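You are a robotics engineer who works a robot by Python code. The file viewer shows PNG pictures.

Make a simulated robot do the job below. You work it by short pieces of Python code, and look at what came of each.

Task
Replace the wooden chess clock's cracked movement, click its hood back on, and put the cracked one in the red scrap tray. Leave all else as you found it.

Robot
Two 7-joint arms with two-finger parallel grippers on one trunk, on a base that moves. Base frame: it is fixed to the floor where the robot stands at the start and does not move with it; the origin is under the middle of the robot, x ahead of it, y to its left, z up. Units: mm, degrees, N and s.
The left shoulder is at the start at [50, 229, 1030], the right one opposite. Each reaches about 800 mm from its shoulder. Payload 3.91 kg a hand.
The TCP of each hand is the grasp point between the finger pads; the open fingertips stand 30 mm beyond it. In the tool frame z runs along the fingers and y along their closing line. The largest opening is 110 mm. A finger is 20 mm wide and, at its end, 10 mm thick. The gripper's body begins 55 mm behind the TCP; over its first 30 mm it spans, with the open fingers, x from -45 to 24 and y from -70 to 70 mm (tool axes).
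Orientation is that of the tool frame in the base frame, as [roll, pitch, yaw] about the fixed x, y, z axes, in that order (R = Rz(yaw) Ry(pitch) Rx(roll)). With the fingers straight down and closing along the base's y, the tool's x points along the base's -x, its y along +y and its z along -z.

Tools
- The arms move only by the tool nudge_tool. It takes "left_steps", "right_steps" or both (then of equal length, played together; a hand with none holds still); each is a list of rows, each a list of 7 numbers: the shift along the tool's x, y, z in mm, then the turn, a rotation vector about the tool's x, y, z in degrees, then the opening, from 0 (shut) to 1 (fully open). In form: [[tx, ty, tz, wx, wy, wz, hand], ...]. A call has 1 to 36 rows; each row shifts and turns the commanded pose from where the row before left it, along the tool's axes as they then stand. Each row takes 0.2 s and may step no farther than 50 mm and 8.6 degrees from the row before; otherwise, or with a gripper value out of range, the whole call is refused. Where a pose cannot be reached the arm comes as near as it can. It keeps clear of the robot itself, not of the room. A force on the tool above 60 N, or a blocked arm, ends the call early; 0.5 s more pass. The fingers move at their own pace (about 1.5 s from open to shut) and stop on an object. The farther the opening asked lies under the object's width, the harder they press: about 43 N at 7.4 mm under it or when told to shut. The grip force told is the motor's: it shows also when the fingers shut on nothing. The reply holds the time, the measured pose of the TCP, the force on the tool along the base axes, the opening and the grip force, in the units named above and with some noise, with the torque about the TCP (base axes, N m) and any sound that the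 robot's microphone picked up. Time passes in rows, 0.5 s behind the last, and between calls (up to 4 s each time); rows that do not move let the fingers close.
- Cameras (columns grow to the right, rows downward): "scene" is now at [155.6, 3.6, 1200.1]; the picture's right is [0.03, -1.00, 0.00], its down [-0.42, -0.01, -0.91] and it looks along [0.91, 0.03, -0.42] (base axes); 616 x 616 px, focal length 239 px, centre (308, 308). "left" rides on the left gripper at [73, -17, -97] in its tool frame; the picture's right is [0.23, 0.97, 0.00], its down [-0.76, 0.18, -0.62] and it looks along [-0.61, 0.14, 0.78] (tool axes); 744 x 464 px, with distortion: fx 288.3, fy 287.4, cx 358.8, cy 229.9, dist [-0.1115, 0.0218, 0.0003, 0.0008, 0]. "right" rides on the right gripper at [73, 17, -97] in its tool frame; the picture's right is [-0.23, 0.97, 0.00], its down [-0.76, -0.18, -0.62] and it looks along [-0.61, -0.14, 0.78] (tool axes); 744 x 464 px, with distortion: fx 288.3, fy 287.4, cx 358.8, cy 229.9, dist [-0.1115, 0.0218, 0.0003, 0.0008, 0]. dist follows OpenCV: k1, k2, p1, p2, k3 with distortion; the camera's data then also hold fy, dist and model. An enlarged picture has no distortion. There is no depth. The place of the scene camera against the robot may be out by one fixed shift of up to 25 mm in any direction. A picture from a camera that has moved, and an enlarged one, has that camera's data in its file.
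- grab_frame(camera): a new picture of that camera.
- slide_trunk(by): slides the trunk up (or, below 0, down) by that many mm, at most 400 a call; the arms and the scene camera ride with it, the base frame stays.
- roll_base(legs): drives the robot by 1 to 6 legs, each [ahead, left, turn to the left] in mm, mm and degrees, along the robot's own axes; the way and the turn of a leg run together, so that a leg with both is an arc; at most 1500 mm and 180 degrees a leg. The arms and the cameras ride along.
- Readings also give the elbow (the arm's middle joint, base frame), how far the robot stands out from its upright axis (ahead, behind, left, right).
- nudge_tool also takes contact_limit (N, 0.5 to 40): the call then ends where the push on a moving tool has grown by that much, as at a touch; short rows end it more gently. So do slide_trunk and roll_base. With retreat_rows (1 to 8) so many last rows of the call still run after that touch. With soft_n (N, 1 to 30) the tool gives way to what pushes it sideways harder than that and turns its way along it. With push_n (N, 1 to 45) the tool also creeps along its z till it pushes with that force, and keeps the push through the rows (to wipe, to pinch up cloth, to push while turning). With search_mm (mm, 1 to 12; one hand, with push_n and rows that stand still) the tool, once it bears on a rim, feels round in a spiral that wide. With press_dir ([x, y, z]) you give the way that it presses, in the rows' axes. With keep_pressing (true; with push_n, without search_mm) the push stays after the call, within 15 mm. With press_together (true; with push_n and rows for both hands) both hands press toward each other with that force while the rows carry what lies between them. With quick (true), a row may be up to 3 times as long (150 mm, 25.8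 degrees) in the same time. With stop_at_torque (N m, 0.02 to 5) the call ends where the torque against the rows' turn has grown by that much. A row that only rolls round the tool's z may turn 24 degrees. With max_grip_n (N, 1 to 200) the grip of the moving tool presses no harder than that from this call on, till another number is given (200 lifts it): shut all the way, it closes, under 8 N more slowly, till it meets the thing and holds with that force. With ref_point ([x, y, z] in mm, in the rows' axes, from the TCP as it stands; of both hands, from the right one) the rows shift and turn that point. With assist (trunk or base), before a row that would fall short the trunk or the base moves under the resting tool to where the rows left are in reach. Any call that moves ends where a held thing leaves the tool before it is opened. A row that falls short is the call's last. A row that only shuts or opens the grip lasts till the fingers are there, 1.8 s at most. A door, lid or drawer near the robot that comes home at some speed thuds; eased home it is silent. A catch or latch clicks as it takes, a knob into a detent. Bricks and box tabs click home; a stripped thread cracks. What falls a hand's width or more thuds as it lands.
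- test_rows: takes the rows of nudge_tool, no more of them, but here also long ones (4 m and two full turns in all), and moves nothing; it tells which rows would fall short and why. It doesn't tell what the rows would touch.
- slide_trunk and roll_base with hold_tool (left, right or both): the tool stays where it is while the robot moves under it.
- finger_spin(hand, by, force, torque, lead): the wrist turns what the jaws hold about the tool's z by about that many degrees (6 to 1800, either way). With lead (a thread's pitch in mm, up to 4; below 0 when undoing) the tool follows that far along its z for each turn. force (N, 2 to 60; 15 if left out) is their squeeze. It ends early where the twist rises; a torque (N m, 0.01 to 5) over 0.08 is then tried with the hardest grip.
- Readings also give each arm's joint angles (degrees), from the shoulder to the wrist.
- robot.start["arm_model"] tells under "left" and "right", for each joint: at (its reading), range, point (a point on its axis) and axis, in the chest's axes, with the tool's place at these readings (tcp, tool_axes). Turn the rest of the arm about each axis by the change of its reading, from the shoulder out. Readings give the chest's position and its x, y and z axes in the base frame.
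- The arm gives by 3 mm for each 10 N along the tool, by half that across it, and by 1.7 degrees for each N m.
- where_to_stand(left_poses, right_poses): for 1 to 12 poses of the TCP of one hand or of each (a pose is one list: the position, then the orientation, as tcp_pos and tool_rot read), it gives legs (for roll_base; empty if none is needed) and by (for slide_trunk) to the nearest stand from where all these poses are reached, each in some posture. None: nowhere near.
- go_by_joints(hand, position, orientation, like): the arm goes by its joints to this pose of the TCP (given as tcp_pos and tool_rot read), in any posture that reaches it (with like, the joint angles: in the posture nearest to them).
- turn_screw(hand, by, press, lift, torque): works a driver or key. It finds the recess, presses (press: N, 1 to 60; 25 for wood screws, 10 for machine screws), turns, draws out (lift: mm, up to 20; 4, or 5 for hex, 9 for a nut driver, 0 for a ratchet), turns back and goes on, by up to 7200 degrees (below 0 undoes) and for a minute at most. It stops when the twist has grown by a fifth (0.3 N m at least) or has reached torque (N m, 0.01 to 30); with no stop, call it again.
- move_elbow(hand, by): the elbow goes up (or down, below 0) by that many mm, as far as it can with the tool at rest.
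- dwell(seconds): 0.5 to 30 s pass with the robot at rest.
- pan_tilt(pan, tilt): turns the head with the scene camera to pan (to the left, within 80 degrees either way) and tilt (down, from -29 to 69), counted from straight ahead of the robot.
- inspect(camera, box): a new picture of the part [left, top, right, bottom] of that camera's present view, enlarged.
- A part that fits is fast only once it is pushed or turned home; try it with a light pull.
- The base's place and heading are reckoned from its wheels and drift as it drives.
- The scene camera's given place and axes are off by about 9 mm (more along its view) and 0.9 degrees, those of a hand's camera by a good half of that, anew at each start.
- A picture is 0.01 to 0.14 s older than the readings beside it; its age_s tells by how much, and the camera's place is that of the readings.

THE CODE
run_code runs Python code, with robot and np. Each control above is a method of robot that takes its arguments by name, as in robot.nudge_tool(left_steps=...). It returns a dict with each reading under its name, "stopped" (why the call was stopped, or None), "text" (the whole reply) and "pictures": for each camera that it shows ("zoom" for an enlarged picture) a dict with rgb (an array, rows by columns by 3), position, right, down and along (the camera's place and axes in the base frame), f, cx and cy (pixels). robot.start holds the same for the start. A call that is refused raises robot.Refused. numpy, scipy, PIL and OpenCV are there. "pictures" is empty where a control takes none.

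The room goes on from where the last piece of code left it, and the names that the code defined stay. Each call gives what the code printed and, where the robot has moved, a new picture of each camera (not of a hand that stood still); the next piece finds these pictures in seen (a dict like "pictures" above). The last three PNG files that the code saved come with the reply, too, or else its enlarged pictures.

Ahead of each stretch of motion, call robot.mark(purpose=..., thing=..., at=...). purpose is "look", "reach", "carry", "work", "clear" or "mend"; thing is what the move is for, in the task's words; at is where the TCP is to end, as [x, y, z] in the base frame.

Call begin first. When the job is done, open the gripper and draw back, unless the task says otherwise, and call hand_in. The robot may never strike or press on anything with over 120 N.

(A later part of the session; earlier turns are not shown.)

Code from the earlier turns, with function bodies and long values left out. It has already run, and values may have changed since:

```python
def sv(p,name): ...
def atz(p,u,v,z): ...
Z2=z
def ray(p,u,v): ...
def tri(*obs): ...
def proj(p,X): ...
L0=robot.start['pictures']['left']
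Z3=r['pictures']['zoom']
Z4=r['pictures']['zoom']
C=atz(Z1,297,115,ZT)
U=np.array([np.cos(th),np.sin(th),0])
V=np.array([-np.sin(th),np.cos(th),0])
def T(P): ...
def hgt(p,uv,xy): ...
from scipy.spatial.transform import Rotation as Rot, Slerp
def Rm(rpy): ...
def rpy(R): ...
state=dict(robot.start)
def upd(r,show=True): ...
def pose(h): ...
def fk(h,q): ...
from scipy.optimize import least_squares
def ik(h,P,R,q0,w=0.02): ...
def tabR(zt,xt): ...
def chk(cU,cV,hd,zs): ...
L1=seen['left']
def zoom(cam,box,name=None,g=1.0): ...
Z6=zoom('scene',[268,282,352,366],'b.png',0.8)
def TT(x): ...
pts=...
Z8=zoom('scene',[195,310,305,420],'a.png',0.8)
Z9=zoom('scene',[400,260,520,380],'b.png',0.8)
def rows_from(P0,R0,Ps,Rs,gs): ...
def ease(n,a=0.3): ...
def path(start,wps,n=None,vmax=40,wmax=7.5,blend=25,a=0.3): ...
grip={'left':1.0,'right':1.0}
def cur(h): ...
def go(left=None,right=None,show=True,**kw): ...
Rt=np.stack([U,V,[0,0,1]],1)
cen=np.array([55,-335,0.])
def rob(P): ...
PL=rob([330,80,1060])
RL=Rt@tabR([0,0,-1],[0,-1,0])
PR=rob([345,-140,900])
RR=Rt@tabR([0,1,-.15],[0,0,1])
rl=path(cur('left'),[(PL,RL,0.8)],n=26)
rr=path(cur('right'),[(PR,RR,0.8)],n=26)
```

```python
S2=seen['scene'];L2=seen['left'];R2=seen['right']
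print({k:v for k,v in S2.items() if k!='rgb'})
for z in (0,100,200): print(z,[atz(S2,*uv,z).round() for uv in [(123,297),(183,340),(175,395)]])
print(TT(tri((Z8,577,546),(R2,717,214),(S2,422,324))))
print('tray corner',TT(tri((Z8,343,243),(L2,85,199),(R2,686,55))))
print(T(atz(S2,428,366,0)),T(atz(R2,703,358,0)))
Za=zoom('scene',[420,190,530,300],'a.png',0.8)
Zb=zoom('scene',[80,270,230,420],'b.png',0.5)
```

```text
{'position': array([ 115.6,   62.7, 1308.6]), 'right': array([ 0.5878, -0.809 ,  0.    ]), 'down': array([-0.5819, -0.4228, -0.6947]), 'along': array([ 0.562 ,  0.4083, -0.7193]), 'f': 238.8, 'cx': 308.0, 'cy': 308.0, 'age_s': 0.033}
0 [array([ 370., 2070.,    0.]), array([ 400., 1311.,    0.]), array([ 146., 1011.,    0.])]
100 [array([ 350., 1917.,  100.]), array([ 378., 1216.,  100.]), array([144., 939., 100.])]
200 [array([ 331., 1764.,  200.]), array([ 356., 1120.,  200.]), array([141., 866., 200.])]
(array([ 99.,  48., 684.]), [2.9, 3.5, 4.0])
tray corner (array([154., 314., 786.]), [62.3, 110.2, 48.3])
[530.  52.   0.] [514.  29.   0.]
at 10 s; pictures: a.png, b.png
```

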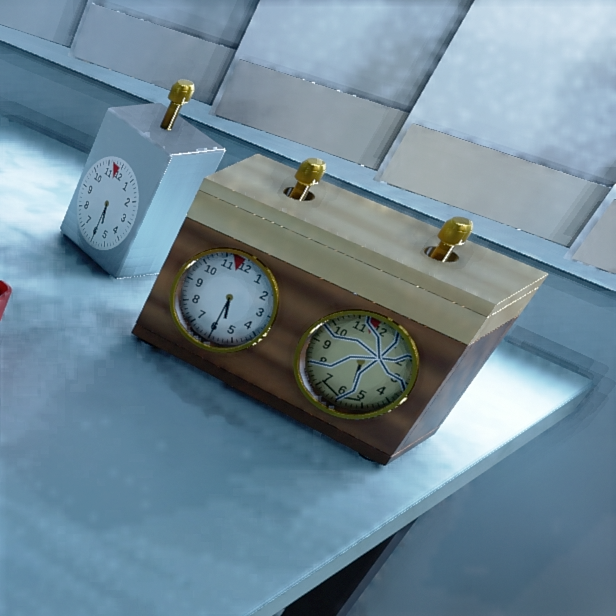

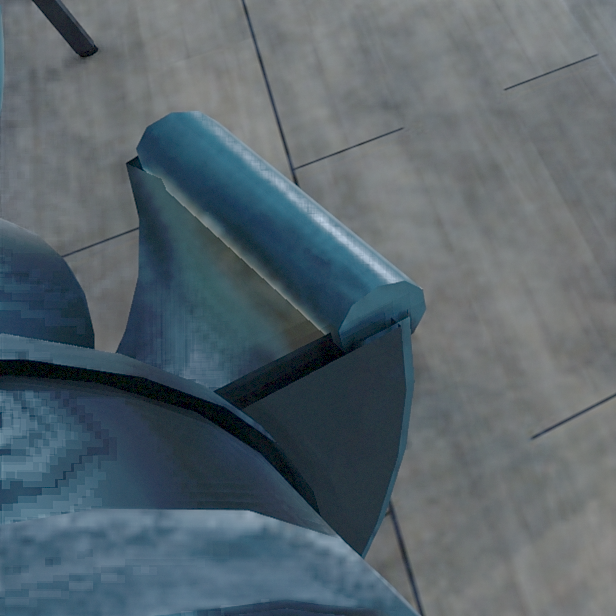

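```python
print({k:v for k,v in R2.items() if k!='rgb'})
for n,p,uv in [('Z8',Z8,(577,546)),('S2',S2,(422,324)),('R2',R2,(717,214)),('L0',L0,(277,212)),('L1',L1,(291,175))]:
    print(n,[T(atz(p,*uv,z)) for z in (802,760,700)])
Zc=zoom('right',[560,0,744,300],'a.png',0.8)
Zd=zoom('scene',[340,210,460,350],'b.png',0.8)
Ze=zoom('left',[0,50,200,280],'c.png',0.8)
```

```text
{'position': array([327.5,  -1.8, 987.5]), 'right': array([ 0.904 , -0.365 , -0.2228]), 'down': array([-0.4156, -0.627 , -0.6589]), 'along': array([ 0.1007,  0.6882, -0.7185]), 'f': 288.3, 'cx': 358.8, 'cy': 229.9, 'fy': 287.4, 'dist': array([-0.1115,  0.0218,  0.0003,  0.0008,  0.    ]), 'model': 'radial', 'age_s': 0.027}
Z8 [array([ -0.,  -1., 802.]), array([ 35.,  15., 760.]), array([ 84.,  38., 700.])]
S2 [array([-12.,   7., 802.]), array([ 30.,  22., 760.]), array([ 89.,  43., 700.])]
R2 [array([-55., -32., 802.]), array([ -2.,  -3., 760.]), array([ 75.,  38., 700.])]
L0 [array([-49., -17., 802.]), array([-16., -13., 760.]), array([ 30.,  -8., 700.])]
L1 [array([-34., -15., 802.]), array([-10., -12., 760.]), array([ 25.,  -8., 700.])]
at 10 s; pictures: a.png, b.png, c.png
```

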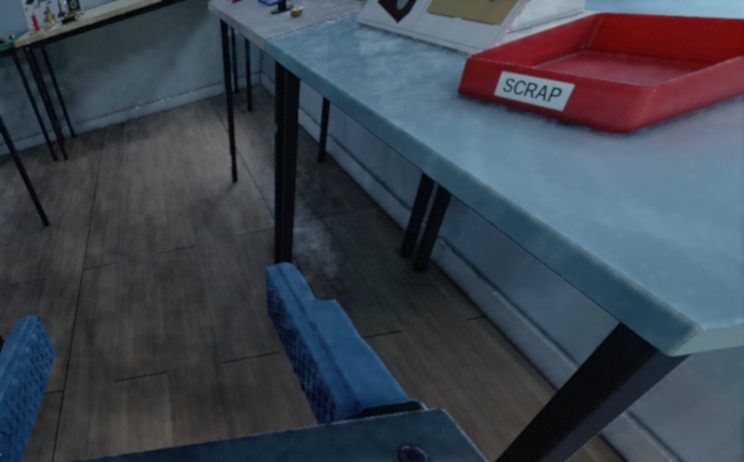

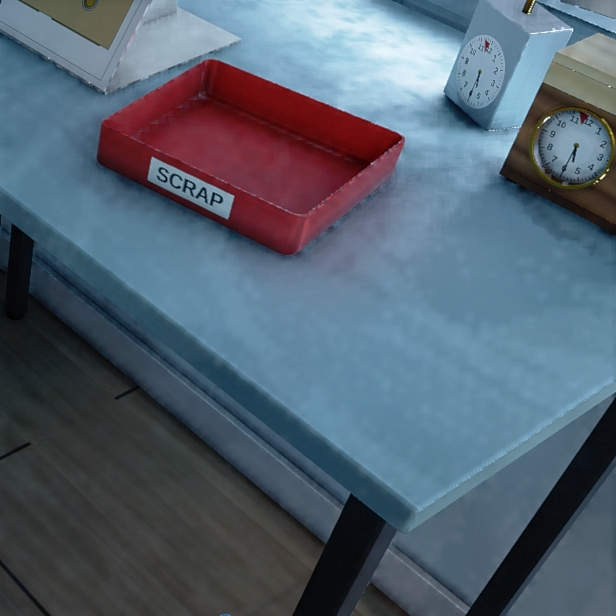

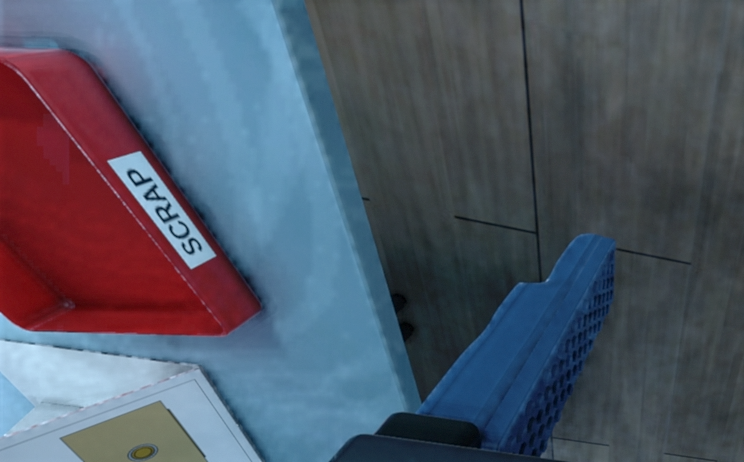

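```python
lab=dict(tl=[(Zc,502,71),(Ze,216,256),(Zd,151,157),(Z8,139,231)],tr=[(Zc,575,84),(Ze,140,151),(Zd,235,196),(Z8,254,246)],bl=[(Zc,494,95),(Ze,191,269),(Zd,149,180),(Z8,143,259)],br=[(Zc,563,111),(Ze,107,162),(Zd,228,219),(Z8,257,274)])
# in the left picture the text is upside down: swap top and bottom
for k,k2 in (('tl','bl'),('tr','br')):
    lab[k][1],lab[k2][1]=lab[k2][1],lab[k][1]
for k,o in lab.items(): print(k,TT(tri(o[0],o[1])),TT(tri(*o)),TT(tri(o[1],o[2],o[3])))
```

```text
tl (array([101., 364., 798.]), [3.0, 3.0]) (array([123., 384., 798.]), [12.5, 15.6, 11.6, 13.6]) (array([ 66., 332., 852.]), [14.7, 4.6, 11.9])
tr (array([117., 282., 799.]), [2.9, 2.9]) (array([137., 297., 800.]), [11.9, 15.0, 11.3, 12.9]) (array([ 91., 264., 843.]), [14.4, 4.5, 10.7])
bl (array([103., 366., 773.]), [3.0, 3.0]) (array([123., 384., 774.]), [13.1, 15.5, 12.3, 13.8]) (array([ 60., 326., 837.]), [14.3, 3.6, 11.5])
br (array([118., 281., 775.]), [2.8, 2.8]) (array([137., 297., 776.]), [12.3, 15.7, 12.0, 13.7]) (array([ 83., 259., 829.]), [14.1, 4.0, 11.1])
at 10 s; pictures: none, as the robot has not moved
```

```python
print('blind end',TT(tri((Z3,389,129),(Z9,467,360))))
robot.mark(purpose='reach',thing="chess clock's case",at=[339,83,901])
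r=upd(robot.move_elbow(hand='right',by=-90),show=False)
print(state['right_elbow'],state['right_joint angles'],state['right_tcp_pos'],state['stands out'],r['stopped'])
e=Rt.T@np.array(state['right_elbow'])+cen; print('elbow in table frame after drive',e)
```

```text
blind end (array([ 515., -560.,  900.]), [0.8, 0.8])
[217.1, -383.4, 975.4] [38.6, 34.0, -86.2, 114.8, -30.4, -12.1, -107.4] [339.0, 82.7, 901.5] [462.0, 295.0, 569.0, 444.0] None
elbow in table frame after drive [ 391.13416474 -619.85398592  975.4       ]
at 11 s; pictures: scene
```

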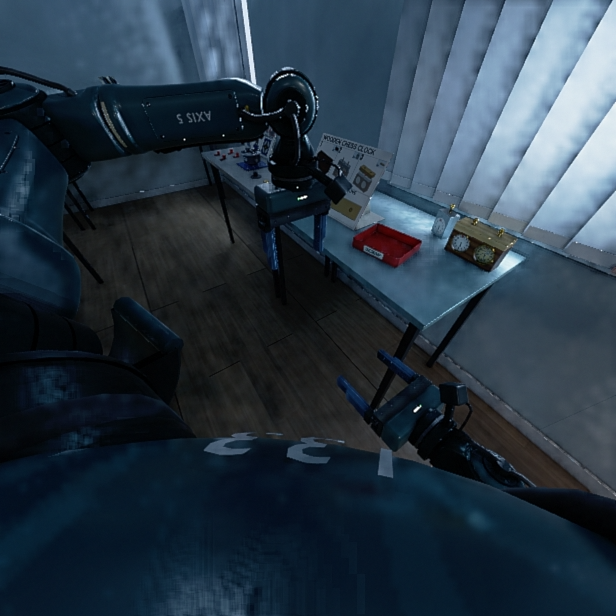

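```python
d=Rt@np.array([40+599,-335+271,0.]); print(d)
robot.mark(purpose='reach',thing="chess clock",at=[round(float(x)) for x in (np.array(state['left_tcp_pos'])+d)])
r=upd(robot.roll_base(legs=[[round(float(d[0])),round(float(d[1])),0]]))
```

```text
[ 577.59795681 -280.70910262    0.        ]
time_s: 14.8
left_tcp_pos: [970.4, 17.2, 1060.1]
left_tool_rot: [179.9, 0.0, -109.7]
left_contact_force: [-0.4, -0.2, 0.2]
left_ft_torque: [0.01, -0.04, -0.01]
left_grip_width: 88.4
left_finger_force: 0.2
left_joint angles: [110.2, 65.9, -100.6, 114.5, -79.3, 93.9, -61.8]
left_elbow: [757.4, 224.2, 1228.5]
right_tcp_pos: [909.2, -193.6, 901.3]
right_tool_rot: [179.4, -81.2, 70.7]
right_contact_force: [0.4, -1.1, 0.0]
right_ft_torque: [-0.07, 0.0, 0.0]
right_grip_width: 88.1
right_finger_force: 0.2
right_joint angles: [38.6, 33.9, -86.2, 114.8, -30.7, -12.2, -107.2]
right_elbow: [792.9, -662.8, 972.5]
trunk travel left (down, up): [-400.0, 103.0]
robot x, y, heading: [569.9, -278.2, 0.4]
stands out: [461.0, 295.0, 569.0, 444.0]
chest position: [571.0, -279.1, 1180.4]
chest axes: [[1.0, 0.0028, 0.0004], [-0.0028, 1.0, -0.0002], [-0.0004, 0.0002, 1.0]]
head pan, tilt: [36.0, 46.0]
at 15 s; pictures: scene, right, left
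```

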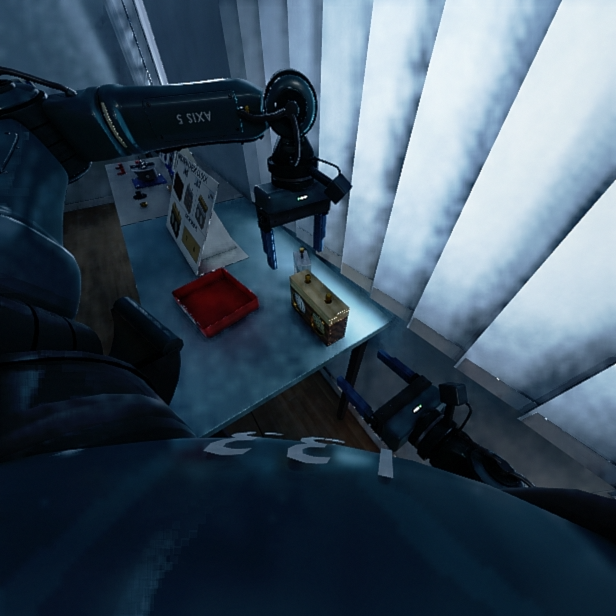

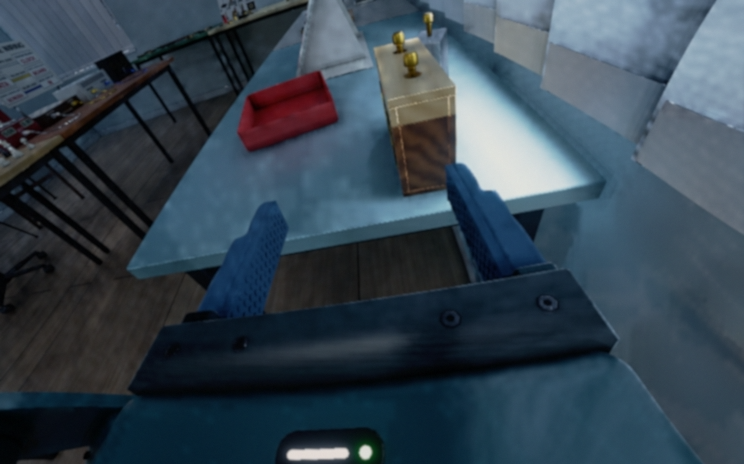

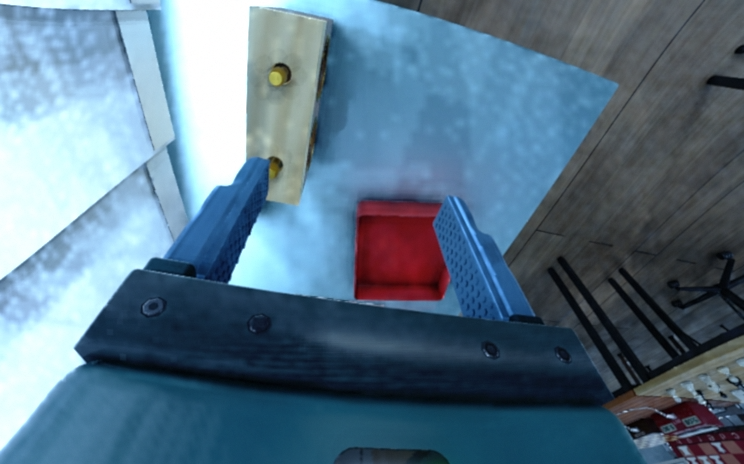

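```python
S3=seen['scene'];L3=seen['left'];R3=seen['right']
A3=zoom('scene',[265,240,375,350],'a.png',0.7)
B3=zoom('right',[270,0,600,206],'b.png',0.8)
C3=zoom('left',[120,0,460,212],'c.png',1.0)
for z in (A3,B3,C3): print({k:v for k,v in z.items() if k!='rgb'},z['rgb'].shape)
```

```text
{'position': array([ 686.2, -215.6, 1307.2]), 'right': array([ 5.902e-01, -8.073e-01,  4.000e-04]), 'down': array([-0.5804, -0.4247, -0.6948]), 'along': array([ 0.5611,  0.4098, -0.7192]), 'f': 1337.3, 'cx': 240.8, 'cy': 380.8, 'age_s': 0.028} (616, 616, 3)
{'position': array([ 897.7, -280.4,  987.3]), 'right': array([ 0.9042, -0.3634, -0.2245]), 'down': array([-0.4157, -0.6269, -0.659 ]), 'along': array([ 0.0987,  0.6892, -0.7178]), 'f': 553.8, 'cx': 199.8, 'cy': 508.1, 'age_s': 0.022} (462, 744, 3)
{'position': array([ 962.1,  -57.8, 1159.4]), 'right': array([-0.9931,  0.1169,  0.0013]), 'down': array([0.0922, 0.7766, 0.6233]), 'along': array([ 0.0717,  0.6191, -0.7821]), 'f': 538.2, 'cx': 525.9, 'cy': 495.5, 'age_s': 0.05} (462, 744, 3)
at 15 s; pictures: a.png, b.png, c.png
```

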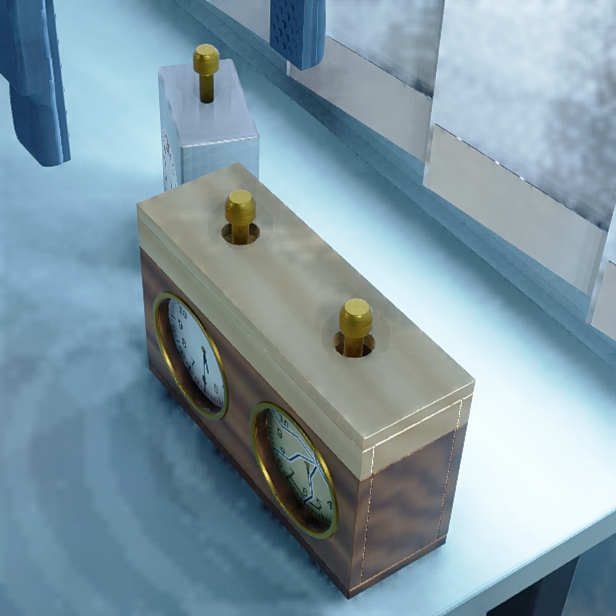

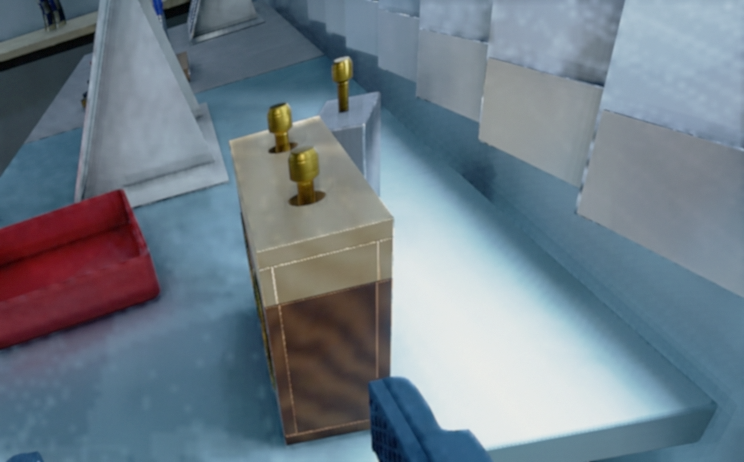

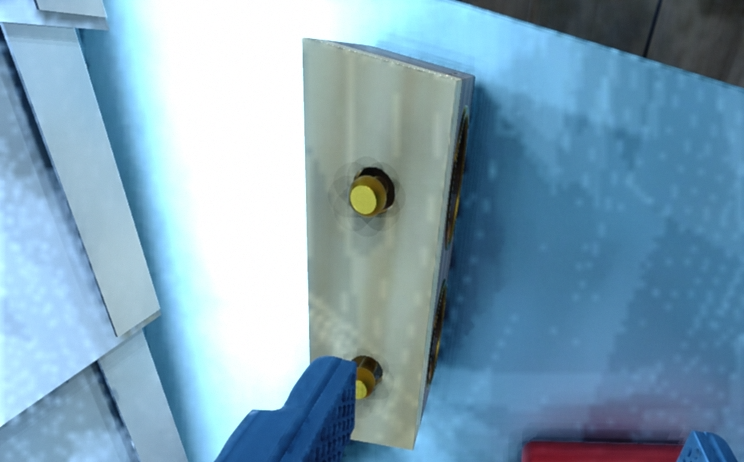

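```python
OBS=[]  # (cam, pic, name, u, v, sigma_px)
def add(cam,p,d,s=1.5):
    for n,(u,v) in d.items(): OBS.append((cam,p,n,u,v,s))
add('scene',A3,dict(hFR=(364,439),hBR=(474,380),hFL=(137,205),hBL=(238,163),kR=(357,307),kL=(240,197),kS=(206,51),cFR=(348,597),sFR=(359,478),sBR=(466,424),b1=(423,184),b0=(590,332),b2=(287,75),pFL=(159,67),pBL=(232,59),pBR=(258,137)))
add('right',B3,dict(hFR=(257,252),hBR=(393,217),hFL=(230,141),hBL=(319,116),kR=(303,151),kL=(279,105),kS=(342,59),cFR=(287,444),sFR=(264,307),sBR=(391,278),b1=(479,140),b0=(576,213),b2=(416,96),pBL=(379,92),pBR=(364,124),pFL=(325,101)))
add('left',C3,dict(hFR=(461,79),hBR=(303,39),hFL=(413,449),kR=(363,200),b1=(116,336),b0=(1,24)))
add('scene',S3,dict(tF=(194,437),tB=(392,320)),1.5); add('right',R3,dict(tF=(128,269)),1.5); add('left',L3,dict(tF=(618,83)),1.5);add('right',B3,dict(tB=(716,405)),3)
CAL={c:np.zeros(6) for c in('scene','left','right')}
def fix(cam,p,c=None):
    c=CAL[cam] if c is None else c
    M=np.stack([p['right'],p['down'],p['along']],1); u_,_,vt=np.linalg.svd(M); M=u_@vt
    M2=M@Rot.from_rotvec(np.radians(c[3:])).as_matrix()
    q=dict(p);q['position']=np.array(p['position'])+M@c[:3];q['right'],q['down'],q['along']=M2.T
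    return q
KNOWN={}  # name -> (point, sigma mm)
def ba(extra=None,verbose=True):
    names=sorted({o[2] for o in OBS}); X0=[]
    for n in names:
        ob=[(fix(o[0],o[1]),o[3],o[4]) for o in OBS if o[2]==n]
        X0.append(KNOWN[n][0] if n in KNOWN else tri(*ob)[0])
    cams=list(CAL);sig={'scene':[18,18,18,.6,.6,.6],'left':[2.5,2.5,3.5,.35,.35,.35],'right':[2.5,2.5,3.5,.35,.35,.35]}
    pics={}
    for o in OBS: pics.setdefault(id(o[1]),[o[0],o[1],[]])[2].append(o)
    def f(x,rep=False):
        cs={c:x[6*i:6*i+6] for i,c in enumerate(cams)};X=dict(zip(names,x[18:].reshape(-1,3)));res=[]
        for cam,p,os_ in pics.values():
            uv=proj(fix(cam,p,cs[cam]),[X[o[2]] for o in os_])
            e=uv-np.array([o[3:5] for o in os_]);res+=list((e/np.array([[o[5]] for o in os_])).ravel())
            if rep: print(cam,{o[2]:tuple(map(float,ee.round(1))) for o,ee in zip(os_,e) if np.abs(ee).max()>2})
        for c in cams: res+=list(cs[c]/sig[c])
        for n,(P,s) in KNOWN.items():
            if n in X: res+=list((X[n]-P)/s)
        if extra: res+=list(extra(X))
        return np.array(res)
    s=least_squares(f,np.r_[np.concatenate([CAL[c] for c in cams]),np.ravel(X0)],loss='soft_l1',f_scale=2)
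    for i,c in enumerate(cams): CAL[c]=s.x[6*i:6*i+6]
    if verbose: f(s.x,True);print({c:v.round(2) for c,v in CAL.items()})
    return dict(zip(names,s.x[18:].reshape(-1,3)))
def lev(X):
    z=[X[n][2] for n in('hFR','hBR','hFL','hBL')]
    return [(a-np.mean(z))/.3 for a in z]+[(X['kR'][2]-X['kL'][2])/.3,(X['tF'][2]-X['tB'][2])/1.]
X=ba(lev)
def Tf(P): return np.array([(P-C)@U,(P-C)@V,P[2]])
for n,P in X.items(): print(n,P.round(1),Tf(P).round(1))
print(Tf(pose('left')[0]),Tf(pose('right')[0]))
```

```text
scene {'hBR': (-6.0, -0.6), 'hFL': (2.0, 3.8), 'kR': (1.8, 3.9), 'b0': (-0.2, -15.3)}
right {'hBR': (-2.9, 1.1), 'hFL': (-4.6, 1.6), 'b1': (3.7, -0.0), 'b0': (15.1, 0.5)}
left {'hBR': (-8.0, -1.6), 'hFL': (-3.1, 17.4), 'b1': (3.1, -0.8), 'b0': (43.7, -0.8)}
scene {'tF': (-2.5, 2.7), 'tB': (-0.3, 2.4)}
right {'tF': (0.8, -3.4)}
left {'tF': (-0.9, -2.3)}
{'scene': array([-14.68,  26.68, -24.53,   0.59,   0.48,  -1.35]), 'left': array([-9.4 , -1.88, 15.7 , -0.26,  2.2 ,  0.18]), 'right': array([ -8.35,  -0.82, -11.03,   0.35,   0.6 ,  -0.54])}
b0 [1148.9  -79.5  860.6] [506.8  51.  860.6]
b1 [1189.6   42.3  862.1] [503.  179.3 862.1]
b2 [1226.5  160.3  864.6] [496.9 302.7 864.6]
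cFR [990.3 -49.1 773.5] [347.5  24.7 773.5]
hBL [1111.   110.4  889.2] [405.7 216.1 889.2]
hBR [1046.   -64.7  889.2] [405.2  29.3 889.2]
hFL [1048.6  126.1  889.3] [341.8 209.3 889.3]
hFR [988.4 -47.4 889.2] [345.2  25.7 889.2]
kL [1064.8   75.   911.9] [374.6 166.9 911.9]
kR [1031.5  -14.3  911.9] [374.2  71.6 911.9]
kS [1171.3  178.6  900.7] [438.8 300.9 900.7]
pBL [1215.9  193.9  867.3] [475.3 330.7 867.3]
pBR [1162.1  134.4  866.8] [445.4 256.2 866.8]
pFL [1181.8  222.7  867.3] [433.4 345.9 867.3]
sBR [1045.1  -68.4  863.3] [405.6  25.5 863.3]
sFR [988.3 -47.5 862.7] [345.1  25.5 862.7]
tB [1177.6 -154.1  778.2] [559.6  -9.2 778.2]
tF [634.3  39.1 778.3] [-17.  -15.4 778.3]
[ 305.96309189   80.05252904 1060.1       ] [ 321.31617925 -138.91404994  901.3       ]
at 15 s; pictures: none, as the robot has not moved
```

```python
for zz in (880,):
  for cam,p in(('scene',A3),('right',B3),('left',C3)):
    d={o[2]:Tf(atz(p,o[3],o[4],zz if o[2][0]=='h' else zz+22 if o[2] in('kR','kL') else zz-25)).round(1) for o in OBS if o[1] is p and o[2] in('hFR','hBR','hFL','hBL','kR','kL','b0','b1')}
    print(cam,Tf(p['position']).round(1));[print('  ',k,v) for k,v in d.items()]
print(ray(L3,327,21)[1],ray(C3,461,79)[1]);print(ray(L3,298,205)[1],ray(C3,413,449)[1])
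C3b=zoom('left',[200,110,370,216],'a.png',1.3)
```

```text
scene [ 119.6 -236.6 1307.2]
   hFR [373.   49.2 880. ]
   hBR [435.  50. 880.]
   hFL [373.3 239.7 880. ]
   hBL [435.5 240.7 880. ]
   kR [405.   98.7 902. ]
   kL [405.  192.9 902. ]
   b1 [528.  196.7 855. ]
   b0 [521.8  60.4 855. ]
right [ 340.5 -224.3  987.3]
   hFR [349.2  25.6 880. ]
   hBR [408.7  27.5 880. ]
   hFL [348.9 201.8 880. ]
   hBL [407.6 203.  880. ]
   kR [378.3  68.1 902. ]
   kL [378.5 157.4 902. ]
   b1 [495.8 163.8 855. ]
   b0 [495.7  43.6 855. ]
left [ 324.1    6.8 1159.4]
   hFR [348.7  16.8 880. ]
   hBR [411.5  19.  880. ]
   hFL [348.5 203.6 880. ]
   kR [380.7  66.  902. ]
   b1 [527.9 182.3 855. ]
   b0 [544.1  45.  855. ]
[ 0.09248688  0.0032409  -0.99570863] [ 0.09454676  0.00315777 -0.99551541]
[ 0.26748732  0.51322047 -0.81550922] [ 0.26531074  0.51439446 -0.81548056]
at 15 s; pictures: a.png
```

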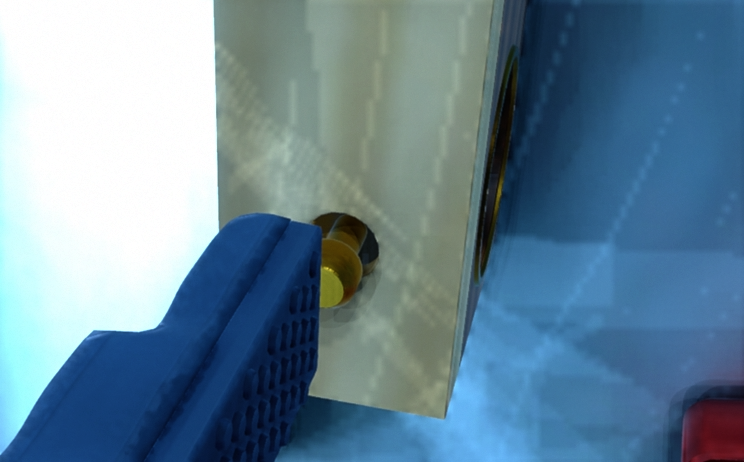

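```python
OBS[:]=[o for o in OBS if not(o[0]=='left' and o[2] in('b0','b1'))]
for c in CAL: CAL[c]=np.zeros(6)
X=ba(lev)
for n,P in X.items(): print(n,P.round(1),Tf(P).round(1))
F1=zoom('left',[210,130,300,220],'a.png',0.8)
F2=zoom('left',[410,170,500,260],'b.png',0.8)
F3=zoom('scene',[250,190,350,290],'c.png',0.6)
```

```text
scene {}
right {'hBR': (2.0, 0.1)}
left {}
scene {'tF': (-1.9, 3.2)}
right {'tF': (0.8, -3.2)}
left {}
{'scene': array([-0.92, 16.85, -8.77, -0.64, -0.05, -0.09]), 'left': array([-0.51, -0.26,  4.02, -0.12, -0.17, -0.31]), 'right': array([-0.43, -0.53, -3.7 ,  0.5 ,  0.  ,  0.07])}
b0 [1123.1  -95.   867.3] [488.   27.5 867.3]
b1 [1177.2   27.   861.9] [496.7 160.6 861.9]
b2 [1216.7  141.3  862.8] [494.2 281.6 862.8]
cFR [990.8 -54.4 774.1] [349.8  19.9 774.1]
hBL [1108.9   96.6  886.6] [408.5 202.4 886.6]
hBR [1047.1  -73.2  886.7] [409.2  21.7 886.7]
hFL [1052.6  116.1  886.7] [349.  201.2 886.7]
hFR [990.5 -54.2 886.8] [349.5  20.  886.8]
kL [1066.5   64.5  907.6] [379.8 157.6 907.6]
kR [1035.3  -20.1  907.6] [379.8  67.4 907.6]
kS [1166.4  160.6  897.7] [440.3 282.3 897.7]
pBL [1207.2  174.   865.6] [474.1 309.  865.6]
pBR [1156.5  118.4  865.1] [445.7 239.3 865.1]
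pFL [1175.5  202.7  865.9] [434.4 325.  865.9]
sBR [1044.4  -75.1  861.5] [407.2  19.  861.5]
sFR [990.7 -53.6 860.9] [349.5  20.7 860.9]
tB [1166.9 -158.2  780.3] [550.9 -16.7 780.3]
tF [644.   37.4 780.3] [ -7.3 -13.7 780.3]
at 15 s; pictures: a.png, b.png, c.png
```

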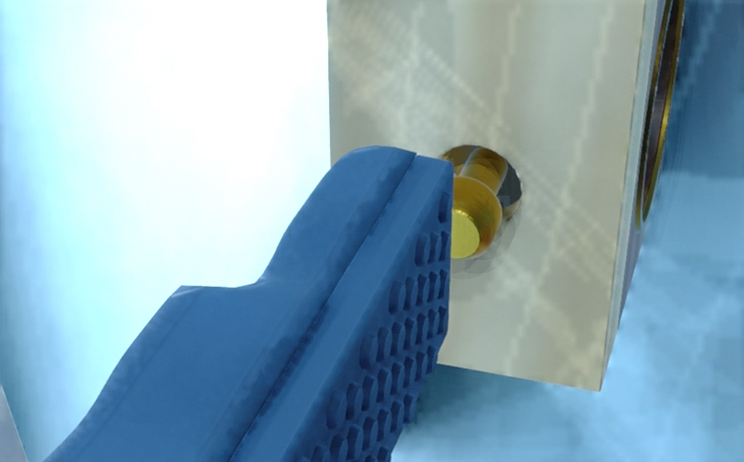

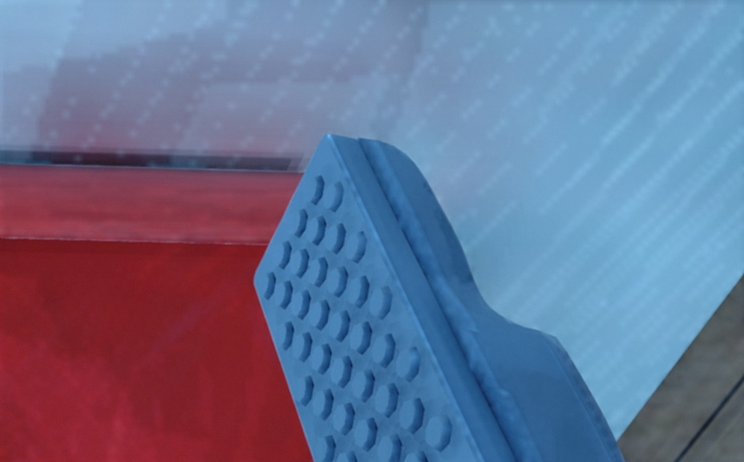

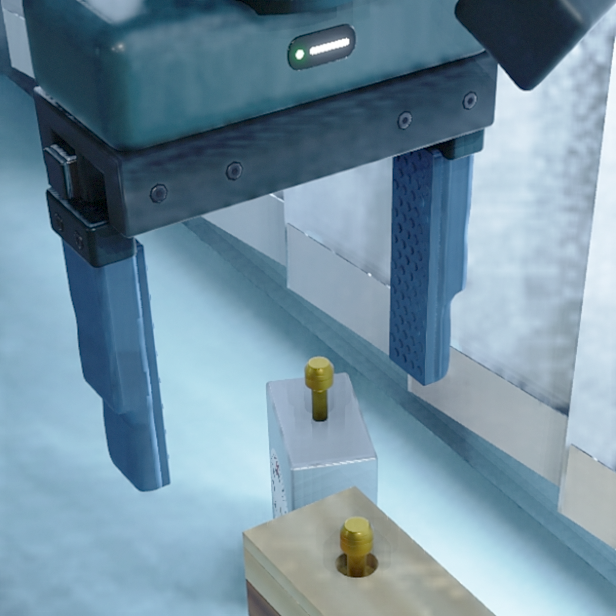

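```python
def tp(h,p): P,R=pose(h); return P+R@np.array(p,float)
w=state['left_grip_width']/2
print(proj(F1,[tp('left',[10,-w,30]),tp('left',[-10,-w,30])]),proj(fix('left',F1),[tp('left',[10,-w,30]),tp('left',[-10,-w,30])]))
print(proj(F2,[tp('left',[10,w,30]),tp('left',[-10,w,30])]),proj(fix('left',F2),[tp('left',[10,w,30]),tp('left',[-10,w,30])]))
print(proj(fix('scene',F3),[tp('left',[10,-w,30]),tp('left',[-10,-w,30]),tp('left',[10,w,30])]))
G1=zoom('right',[230,175,320,265],'a.png',0.7)
G2=zoom('right',[420,140,510,230],'b.png',0.7)
G3=zoom('scene',[330,335,440,445],'c.png',0.5)
w=state['right_grip_width']/2
print(proj(G1,[tp('right',[10,-w,30]),tp('right',[-10,-w,30])]),proj(G2,[tp('right',[10,w,30]),tp('right',[-10,w,30])]))
print(proj(fix('scene',G3),[tp('right',[10,-w,30]),tp('right',[-10,-w,30]),tp('right',[10,w,30]),tp('right',[-10,w,30])]))
```

```text
[[477.47399217 128.9028639 ]
 [469.10214338 304.5199558 ]] [[476.32010139 115.0662148 ]
 [467.48717511 296.30146498]]
[[324.18039543 100.9361023 ]
 [250.689978   252.57112618]] [[347.34322414  97.03277244]
 [269.52791729 252.62857701]]
[[429.78172631 399.97448964]
 [394.10862703 371.05965662]
 [190.02360669 494.52333841]]
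[[338.15266216  76.85010185]
 [414.69606448 230.64319163]] [[244.59040867  74.02805323]
 [254.91949929 253.8597451 ]]
[[ 64.57060107 210.30288888]
 [ 64.3869046  246.27459025]
 [260.65696477  81.95438972]
 [255.31906351 118.7849575 ]]
at 15 s; pictures: a.png, b.png, c.png
```

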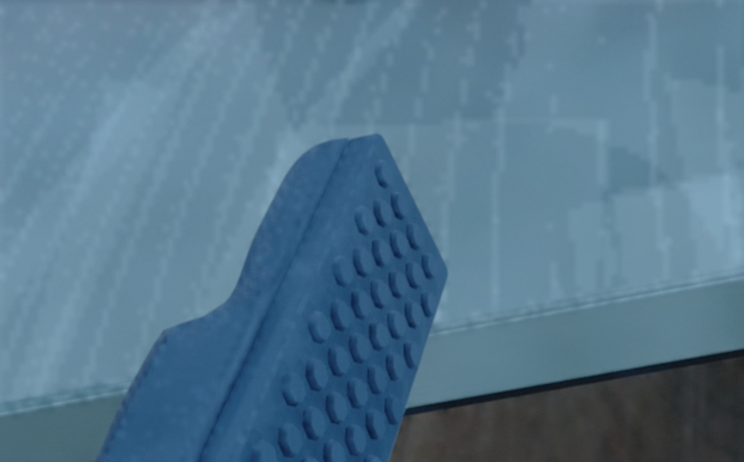

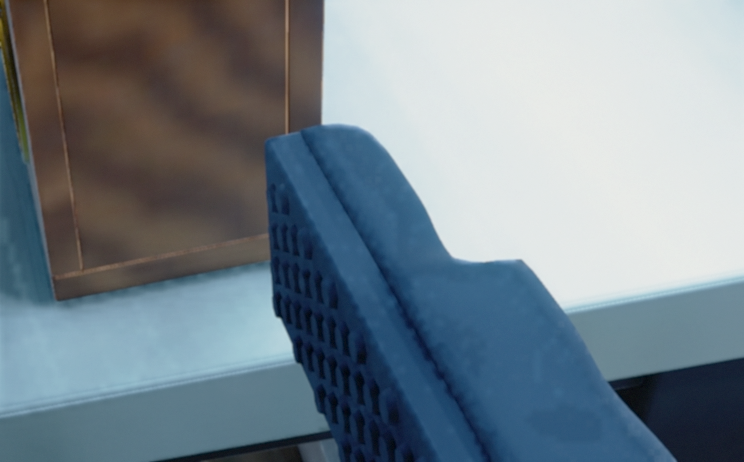

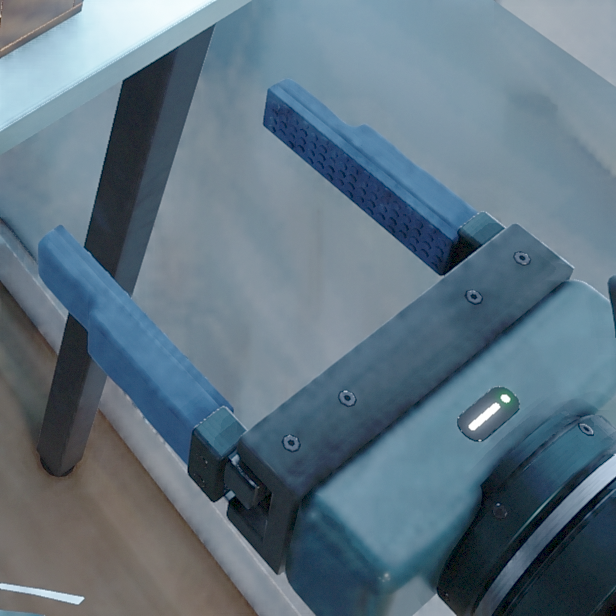

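```python
TIPS=[] # (cam,pic,P,R,w,sx,sy,u,v,sigma)
def addtip(cam,p,h,lst,s):
    P,R=pose(h)
    for sx,sy,u,v in lst: TIPS.append((cam,p,P,R,state[h+'_grip_width']/2,sx,sy,u,v,s))
addtip('left',F1,'left',[(1,-1,455,161),(-1,-1,450,342)],4);addtip('left',F2,'left',[(1,1,329,131),(-1,1,252,280)],4)
addtip('right',G1,'right',[(1,-1,381,132),(-1,-1,449,272)],4);addtip('right',G2,'right',[(1,1,264,139),(-1,1,274,316)],4)
addtip('scene',F3,'left',[(1,-1,424,385),(-1,-1,390,355),(1,1,171,485)],2.5)
addtip('scene',G3,'right',[(1,-1,62,225),(1,1,268,88),(-1,1,263,123)],2.5)
TIP=np.array([10,0,30.])
def ba(extra=None,verbose=True,par=None):
    global TIP
    names=sorted({o[2] for o in OBS}); X0=[]
    for n in names:
        ob=[(fix(o[0],o[1]),o[3],o[4]) for o in OBS if o[2]==n]
        X0.append(tri(*ob)[0] if len(ob)>1 else atz(*ob[0],870))
    cams=list(CAL);sig={'scene':[18,18,18,.6,.6,.6],'left':[2.5,2.5,3.5,.35,.35,.35],'right':[2.5,2.5,3.5,.35,.35,.35]}
    pics={}
    for o in OBS: pics.setdefault(id(o[1]),[o[0],o[1],[]])[2].append(o)
    def f(x,rep=False):
        cs={c:x[6*i:6*i+6] for i,c in enumerate(cams)};tip=x[18:21];X=dict(zip(names,x[21:].reshape(-1,3)));res=[]
        for cam,p,os_ in pics.values():
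            uv=proj(fix(cam,p,cs[cam]),[X[o[2]] for o in os_])
            e=uv-np.array([o[3:5] for o in os_]);res+=list((e/np.array([[o[5]] for o in os_])).ravel())
            if rep: print(cam,{o[2]:tuple(map(float,ee.round(1))) for o,ee in zip(os_,e) if np.abs(ee).max()>2})
        for cam,p,P,R,w,sx,sy,u,v,s in TIPS:
            e=proj(fix(cam,p,cs[cam]),P+R@np.array([sx*tip[0],sy*(w+tip[1]),tip[2]]))[0]-[u,v];res+=list(e/s)
            if rep and np.abs(e).max()>s: print('tip',cam,sx,sy,e.round(1))
        for c in cams: res+=list(cs[c]/sig[c])
        res+=list((tip-[10,0,30])/[1,.7,1.5])
        if extra: res+=list(extra(X))
        return np.array(res)
    s=least_squares(f,np.r_[np.concatenate([CAL[c] for c in cams]),TIP,np.ravel(X0)],loss='soft_l1',f_scale=2)
    for i,c in enumerate(cams): CAL[c]=s.x[6*i:6*i+6]
    TIP=s.x[18:21]
    if verbose: f(s.x,True);print({c:v.round(2) for c,v in CAL.items()},TIP.round(2))
    return dict(zip(names,s.x[21:].reshape(-1,3)))
X=ba(lev)
for n,P in X.items(): print(n,P.round(1),Tf(P).round(1))
```

```text
scene {}
right {}
left {}
scene {'tF': (-3.6, 4.4)}
right {'tF': (0.6, -5.2)}
left {'tF': (-1.6, -3.1)}
tip left -1 -1 [-1.2 -5.3]
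tip left -1 1 [1.7 4.7]
tip right -1 -1 [0.4 6.6]
tip right -1 1 [ 0.3 -7.8]
tip scene -1 -1 [-2.7  2.1]
tip scene 1 1 [ 3.4 -1.3]
tip scene 1 -1 [ 1.4 -3.1]
{'scene': array([ 2.38, 17.16,  4.17, -0.68, -0.13, -0.02]), 'left': array([ 0.79, -2.97,  2.83,  0.11, -0.  ,  0.18]), 'right': array([-2.56, -3.53, -4.63,  0.45, -0.17, -0.05])} [ 9.93  0.2  29.15]
b0 [1115.3  -97.   873.4] [481.4  22.9 873.4]
b1 [1166.    20.1  869. ] [488.5 150.3 869. ]
b2 [1203.1  129.7  870.3] [485.5 266.  870.3]
cFR [987.1 -57.5 782.9] [347.5  15.7 782.9]
hBL [1100.1   87.2  892.8] [403.5 190.6 892.8]
hBR [1041.   -76.5  892.8] [404.6  16.5 892.8]
hFL [1046.4  106.5  892.8] [346.5 190.1 892.8]
hFR [986.3 -57.9 892.9] [346.8  15.  892.9]
kL [1059.3   56.2  913.1] [375.9 147.4 913.1]
kR [1029.8  -25.   913. ] [376.2  61.  913. ]
kS [1154.5  148.   904.1] [433.6 266.4 904.1]
pBL [1193.8  161.   873.1] [466.  292.2 873.1]
pBR [1145.5  107.8  872.4] [439.  225.5 872.4]
pFL [1163.3  188.5  873.5] [427.8 307.4 873.5]
sBR [1039.   -77.6  867.7] [403.1  14.8 867.7]
sFR [986.8 -57.  867.5] [347.   16.1 867.5]
tB [1155.3 -159.7  791.3] [540.6 -22.1 791.3]
tF [649.9  31.1 791.4] [ 4.000e-01 -1.760e+01  7.914e+02]
at 15 s; pictures: none, as the robot has not moved
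```

```python
def Wp(u,v,z): return np.array([C[0],C[1],0])+U*u+V*v+np.array([0,0,z])
yawc=np.radians(0.3)
Rc=Rt@Rot.from_euler('z',yawc).as_matrix()
RL=Rc@tabR([0,0,-1],[0,-1,0]);RR=Rc@tabR([0,1,-.15],[0,0,1])
PL=Wp(376,104,945);PR=Wp(376,-42,850)
rl=path(cur('left'),[(Wp(372,102,1000),RL,0.8),(PL,RL,0.8)],n=10);rr=path(cur('right'),[(Wp(372,-70,860),RR,0.8),(PR,RR,0.8)],n=10)
t=robot.test_rows(left_steps=rl,right_steps=rr)['text'];print(t)
if 'every row' in t:
    robot.mark(purpose='reach',thing="chess clock's hood and case",at=[round(float(x)) for x in PL])
    r=go(left=rl,right=rr)
    print(Tf(pose('left')[0]),Tf(pose('right')[0]),Tf(np.array(state['right_elbow'])),Tf(np.array(state['left_elbow'])))
```

```text
every row is in reach
time_s: 17.1
left_tcp_pos: [1044.8, 15.3, 946.1]
left_tool_rot: [179.9, 0.1, -109.7]
left_contact_force: [0.5, 0.2, 0.1]
left_ft_torque: [-0.01, -0.03, 0.01]
left_grip_width: 88.4
left_finger_force: 0.0
left_joint angles: [96.4, 55.3, -106.4, 97.7, -87.9, 78.6, -68.3]
left_elbow: [811.7, 193.1, 1196.9]
right_tcp_pos: [996.6, -121.9, 851.5]
right_tool_rot: [179.5, -81.2, 70.5]
right_contact_force: [-0.2, -0.3, -0.3]
right_ft_torque: [0.02, -0.03, -0.01]
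right_grip_width: 88.1
right_finger_force: 0.1
right_joint angles: [38.0, 14.8, -79.1, 84.3, -33.6, 1.4, -106.1]
right_elbow: [816.0, -567.3, 943.3]
left joints allow a turn about the tool's z of: [100.0, -240.0]
right joints allow a turn about the tool's z of: [360.0, -110.0]
trunk travel left (down, up): [-400.0, 103.0]
robot x, y, heading: [570.3, -278.4, 0.4]
stands out: [536.0, 295.0, 541.0, 353.0]
chest position: [572.5, -279.2, 1180.1]
chest axes: [[1.0, 0.0028, 0.0], [-0.0028, 1.0, -0.0001], [0.0, 0.0001, 1.0]]
head pan, tilt: [36.0, 46.0]
[376.44303937 103.9595783  946.1       ] [378.58258857 -41.44503762 851.5       ] [ 362.88656649 -521.81068469  943.3       ] [  96.28629598  190.33462756 1196.9       ]
at 17 s; pictures: scene, right, left
```

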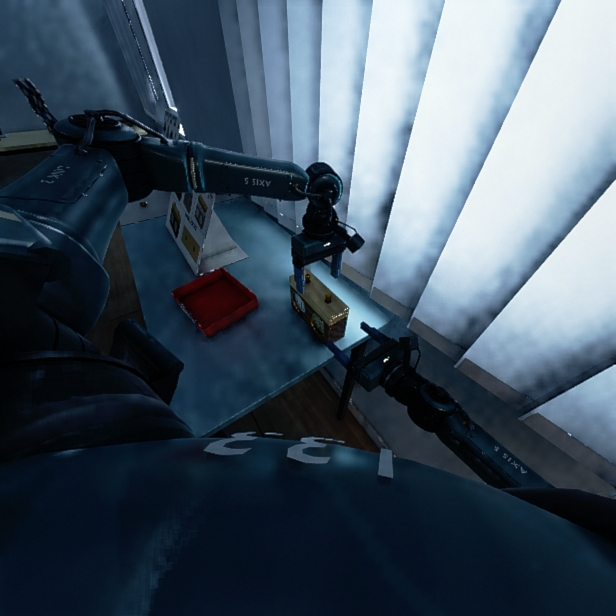

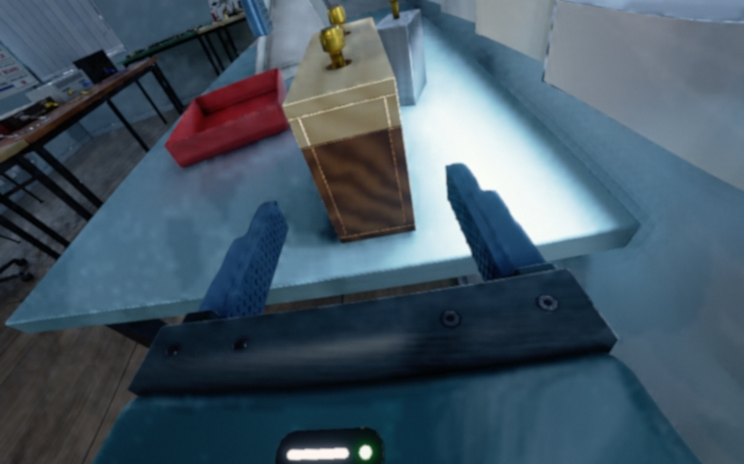

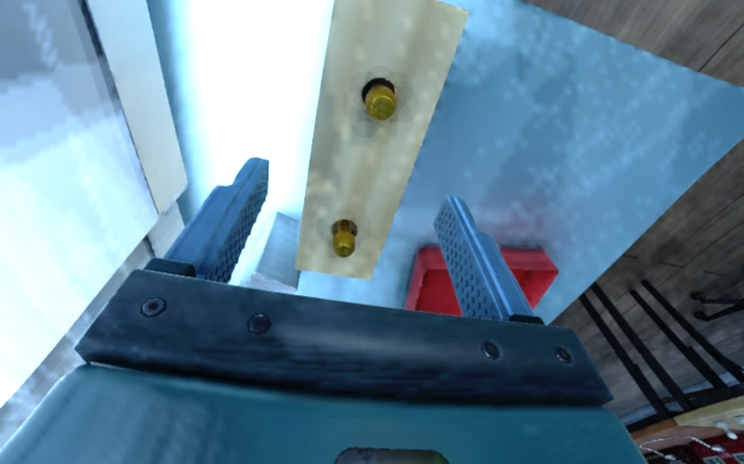

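```python
S4=seen['scene'];L4=seen['left'];R4=seen['right']
B4=zoom('right',[160,0,560,250],'a.png',0.8)
C4=zoom('left',[220,170,420,295],'b.png',1.2)
D4=zoom('left',[300,0,520,137],'c.png',1.2)
```

```text
at 17 s; pictures: a.png, b.png, c.png
```

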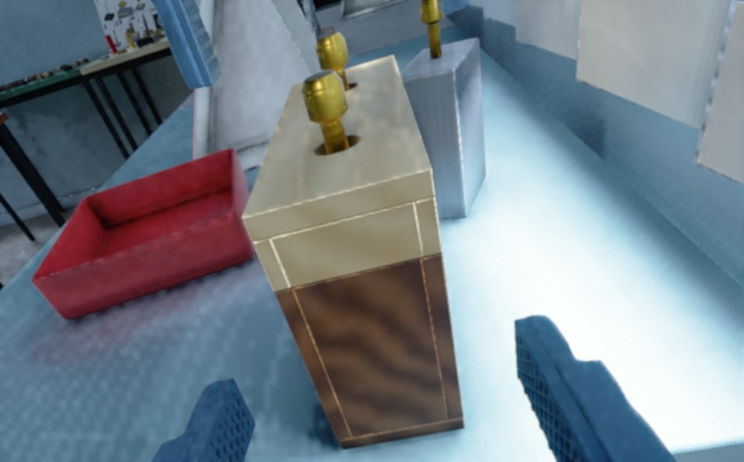

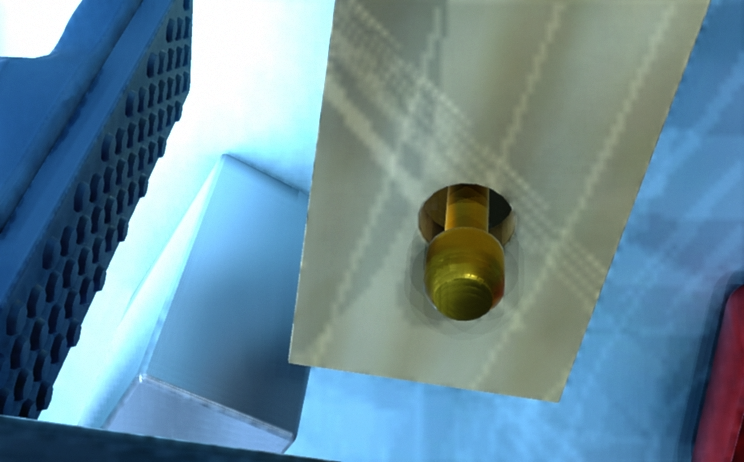

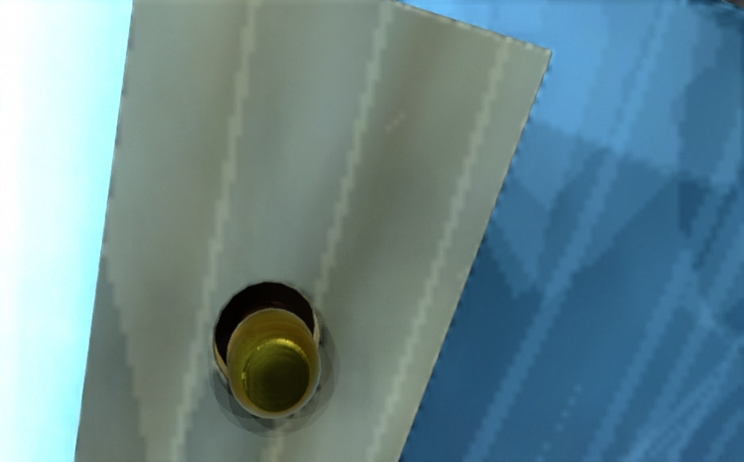

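```python
add('right',B4,dict(hFR=(242,219),hBR=(432,168),hBL=(394,55),kR=(320,76),kL=(326,32),cFR=(342,449),cBR=(464,427),sFR=(273,291),sBR=(442,254),b1=(576,80),b0=(697,163),b2=(515,40),pBL=(479,38),pBR=(454,69),pBRb=(467,216)))
add('left',C4,dict(hBL=(288,362),hFL=(560,403),kL=(463,298),pBR=(141,375),pFR=(296,437),pBRb=(223,153)),2.5)
add('left',D4,dict(hFR=(551,51),kR=(276,377)),2.5)
add('scene',A3,dict(cBR=(444,544),pFR=(180,146)))
OBS[:]=[o for o in OBS if o[2] not in('tF','tB')]
def lev(X):
    z=[X[n][2] for n in('hFR','hBR','hFL','hBL')];z2=[X[n][2] for n in('pFR','pBR','pFL','pBL')]
    return [(a-np.mean(z))/.3 for a in z]+[(a-np.mean(z2))/.5 for a in z2]+[(X['kR'][2]-X['kL'][2])/.3]+list((X['cFR']-X['hFR'])[:2]/.4)+list((X['cBR']-X['hBR'])[:2]/.4)
X=ba(lev)
for n,P in X.items(): print(n,P.round(1),Tf(P).round(1))
```

```text
scene {'cBR': (0.2, -2.3)}
right {'kR': (0.2, -2.2)}
left {'hFR': (-3.6, 1.0)}
right {'kL': (2.1, 2.3)}
left {'hFL': (-2.0, -2.3)}
left {}
tip left -1 -1 [-0.3 -4.2]
tip right -1 -1 [1.4 4.7]
tip right -1 1 [-0.  -7.2]
tip scene -1 1 [-1.2  4.6]
{'scene': array([ 3.57, 19.23,  5.32, -0.43, -0.26, -0.2 ]), 'left': array([ 0.46, -3.6 ,  1.46, -0.21,  0.08,  0.34]), 'right': array([-2.24, -3.16, -6.07,  0.49, -0.29, -0.22])} [10.04  0.54 29.16]
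b0 [1115.8  -96.3  874.3] [481.6  23.7 874.3]
b1 [1164.8   20.6  870.5] [487.2 150.4 870.5]
b2 [1202.   130.3  871.9] [484.3 266.1 871.9]
cBR [1040.6  -76.3  783.4] [404.1  16.5 783.4]
cFR [986.9 -57.7 784.4] [347.3  15.5 784.4]
hBL [1100.    87.9  893.7] [403.2 191.2 893.7]
hBR [1040.7  -76.4  893.7] [404.2  16.5 893.7]
hFL [1045.8  107.   893.7] [345.7 190.4 893.7]
hFR [986.7 -57.7 893.5] [347.1  15.4 893.5]
kL [1057.7   55.3  914.9] [374.7 146.  914.9]
kR [1028.9  -25.3  914.6] [375.5  60.4 914.6]
kS [1153.6  148.3  905.5] [432.6 266.4 905.5]
pBL [1193.6  162.2  874. ] [465.4 293.2 874. ]
pBR [1144.5  107.9  873.9] [438.  225.3 873.9]
pBRb [1144.4  107.2  783.6] [438.2 224.6 783.6]
pFL [1163.4  189.9  874.1] [427.4 308.8 874.1]
pFR [1113.9  135.3  873.9] [399.8 240.4 873.9]
sBR [1040.1  -76.7  867.9] [403.8  16.  867.9]
sFR [986.8 -56.9 868.3] [346.9  16.1 868.3]
at 17 s; pictures: none, as the robot has not moved
```

```python
yawc=np.radians(0.4)
Rc=Rt@Rot.from_euler('z',yawc).as_matrix()
RL=Rc@tabR([0,0,-1],[0,-1,0]);RR=Rc@tabR([0,1,-.15],[0,0,1])
PL=Wp(375,103.4,902.5);PR=Wp(374.9,27,829)
rl=path(cur('left'),[(PL,RL,0.70)],n=7);rr=path(cur('right'),[(PR,RR,0.70)],n=7)
t=robot.test_rows(left_steps=rl,right_steps=rr)['text'];print(t)
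if 'every row' in t:
    robot.mark(purpose='reach',thing="chess clock's case and hood",at=[round(float(x)) for x in PR])
    r=go(left=rl,right=rr)
    print(Tf(pose('left')[0]),Tf(pose('right')[0]),Tf(np.array(state['right_elbow'])),Tf(np.array(state['left_elbow'])))
    A5=zoom('scene',[275,215,415,375],'a.png',0.6)
```

```text
every row is in reach
time_s: 19.3
left_tcp_pos: [1044.1, 14.9, 902.1]
left_tool_rot: [-179.8, -0.3, -110.1]
left_contact_force: [-0.2, -0.1, 0.0]
left_ft_torque: [-0.06, 0.01, -0.02]
left_grip_width: 77.3
left_finger_force: 0.0
left_joint angles: [91.2, 54.6, -107.5, 96.3, -90.9, 73.2, -68.5]
left_elbow: [814.2, 192.7, 1178.9]
right_tcp_pos: [1015.7, -57.3, 827.6]
right_tool_rot: [-177.8, -81.7, 68.2]
right_contact_force: [0.6, -0.2, 0.4]
right_ft_torque: [0.02, 0.02, -0.03]
right_grip_width: 77.6
right_finger_force: 0.0
right_joint angles: [35.6, -0.4, -73.1, 64.4, -36.7, 8.7, -109.9]
right_elbow: [807.5, -482.8, 929.3]
left joints allow a turn about the tool's z of: [100.0, -240.0]
right joints allow a turn about the tool's z of: [360.0, -80.0]
trunk travel left (down, up): [-400.0, 103.0]
robot x, y, heading: [570.3, -278.4, 0.4]
stands out: [534.0, 295.0, 539.0, 295.0]
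chest position: [572.5, -279.3, 1180.1]
chest axes: [[1.0, 0.0028, 0.0], [-0.0028, 1.0, 0.0001], [0.0, -0.0001, 1.0]]
head pan, tilt: [36.0, 46.0]
[375.92421353 103.34247235 902.1       ] [374.20154165  25.77680726 827.6       ] [ 325.73167799 -445.44305896  929.3       ] [  98.77064781  190.82247585 1178.9       ]
at 19 s; pictures: scene, right, left, a.png
```

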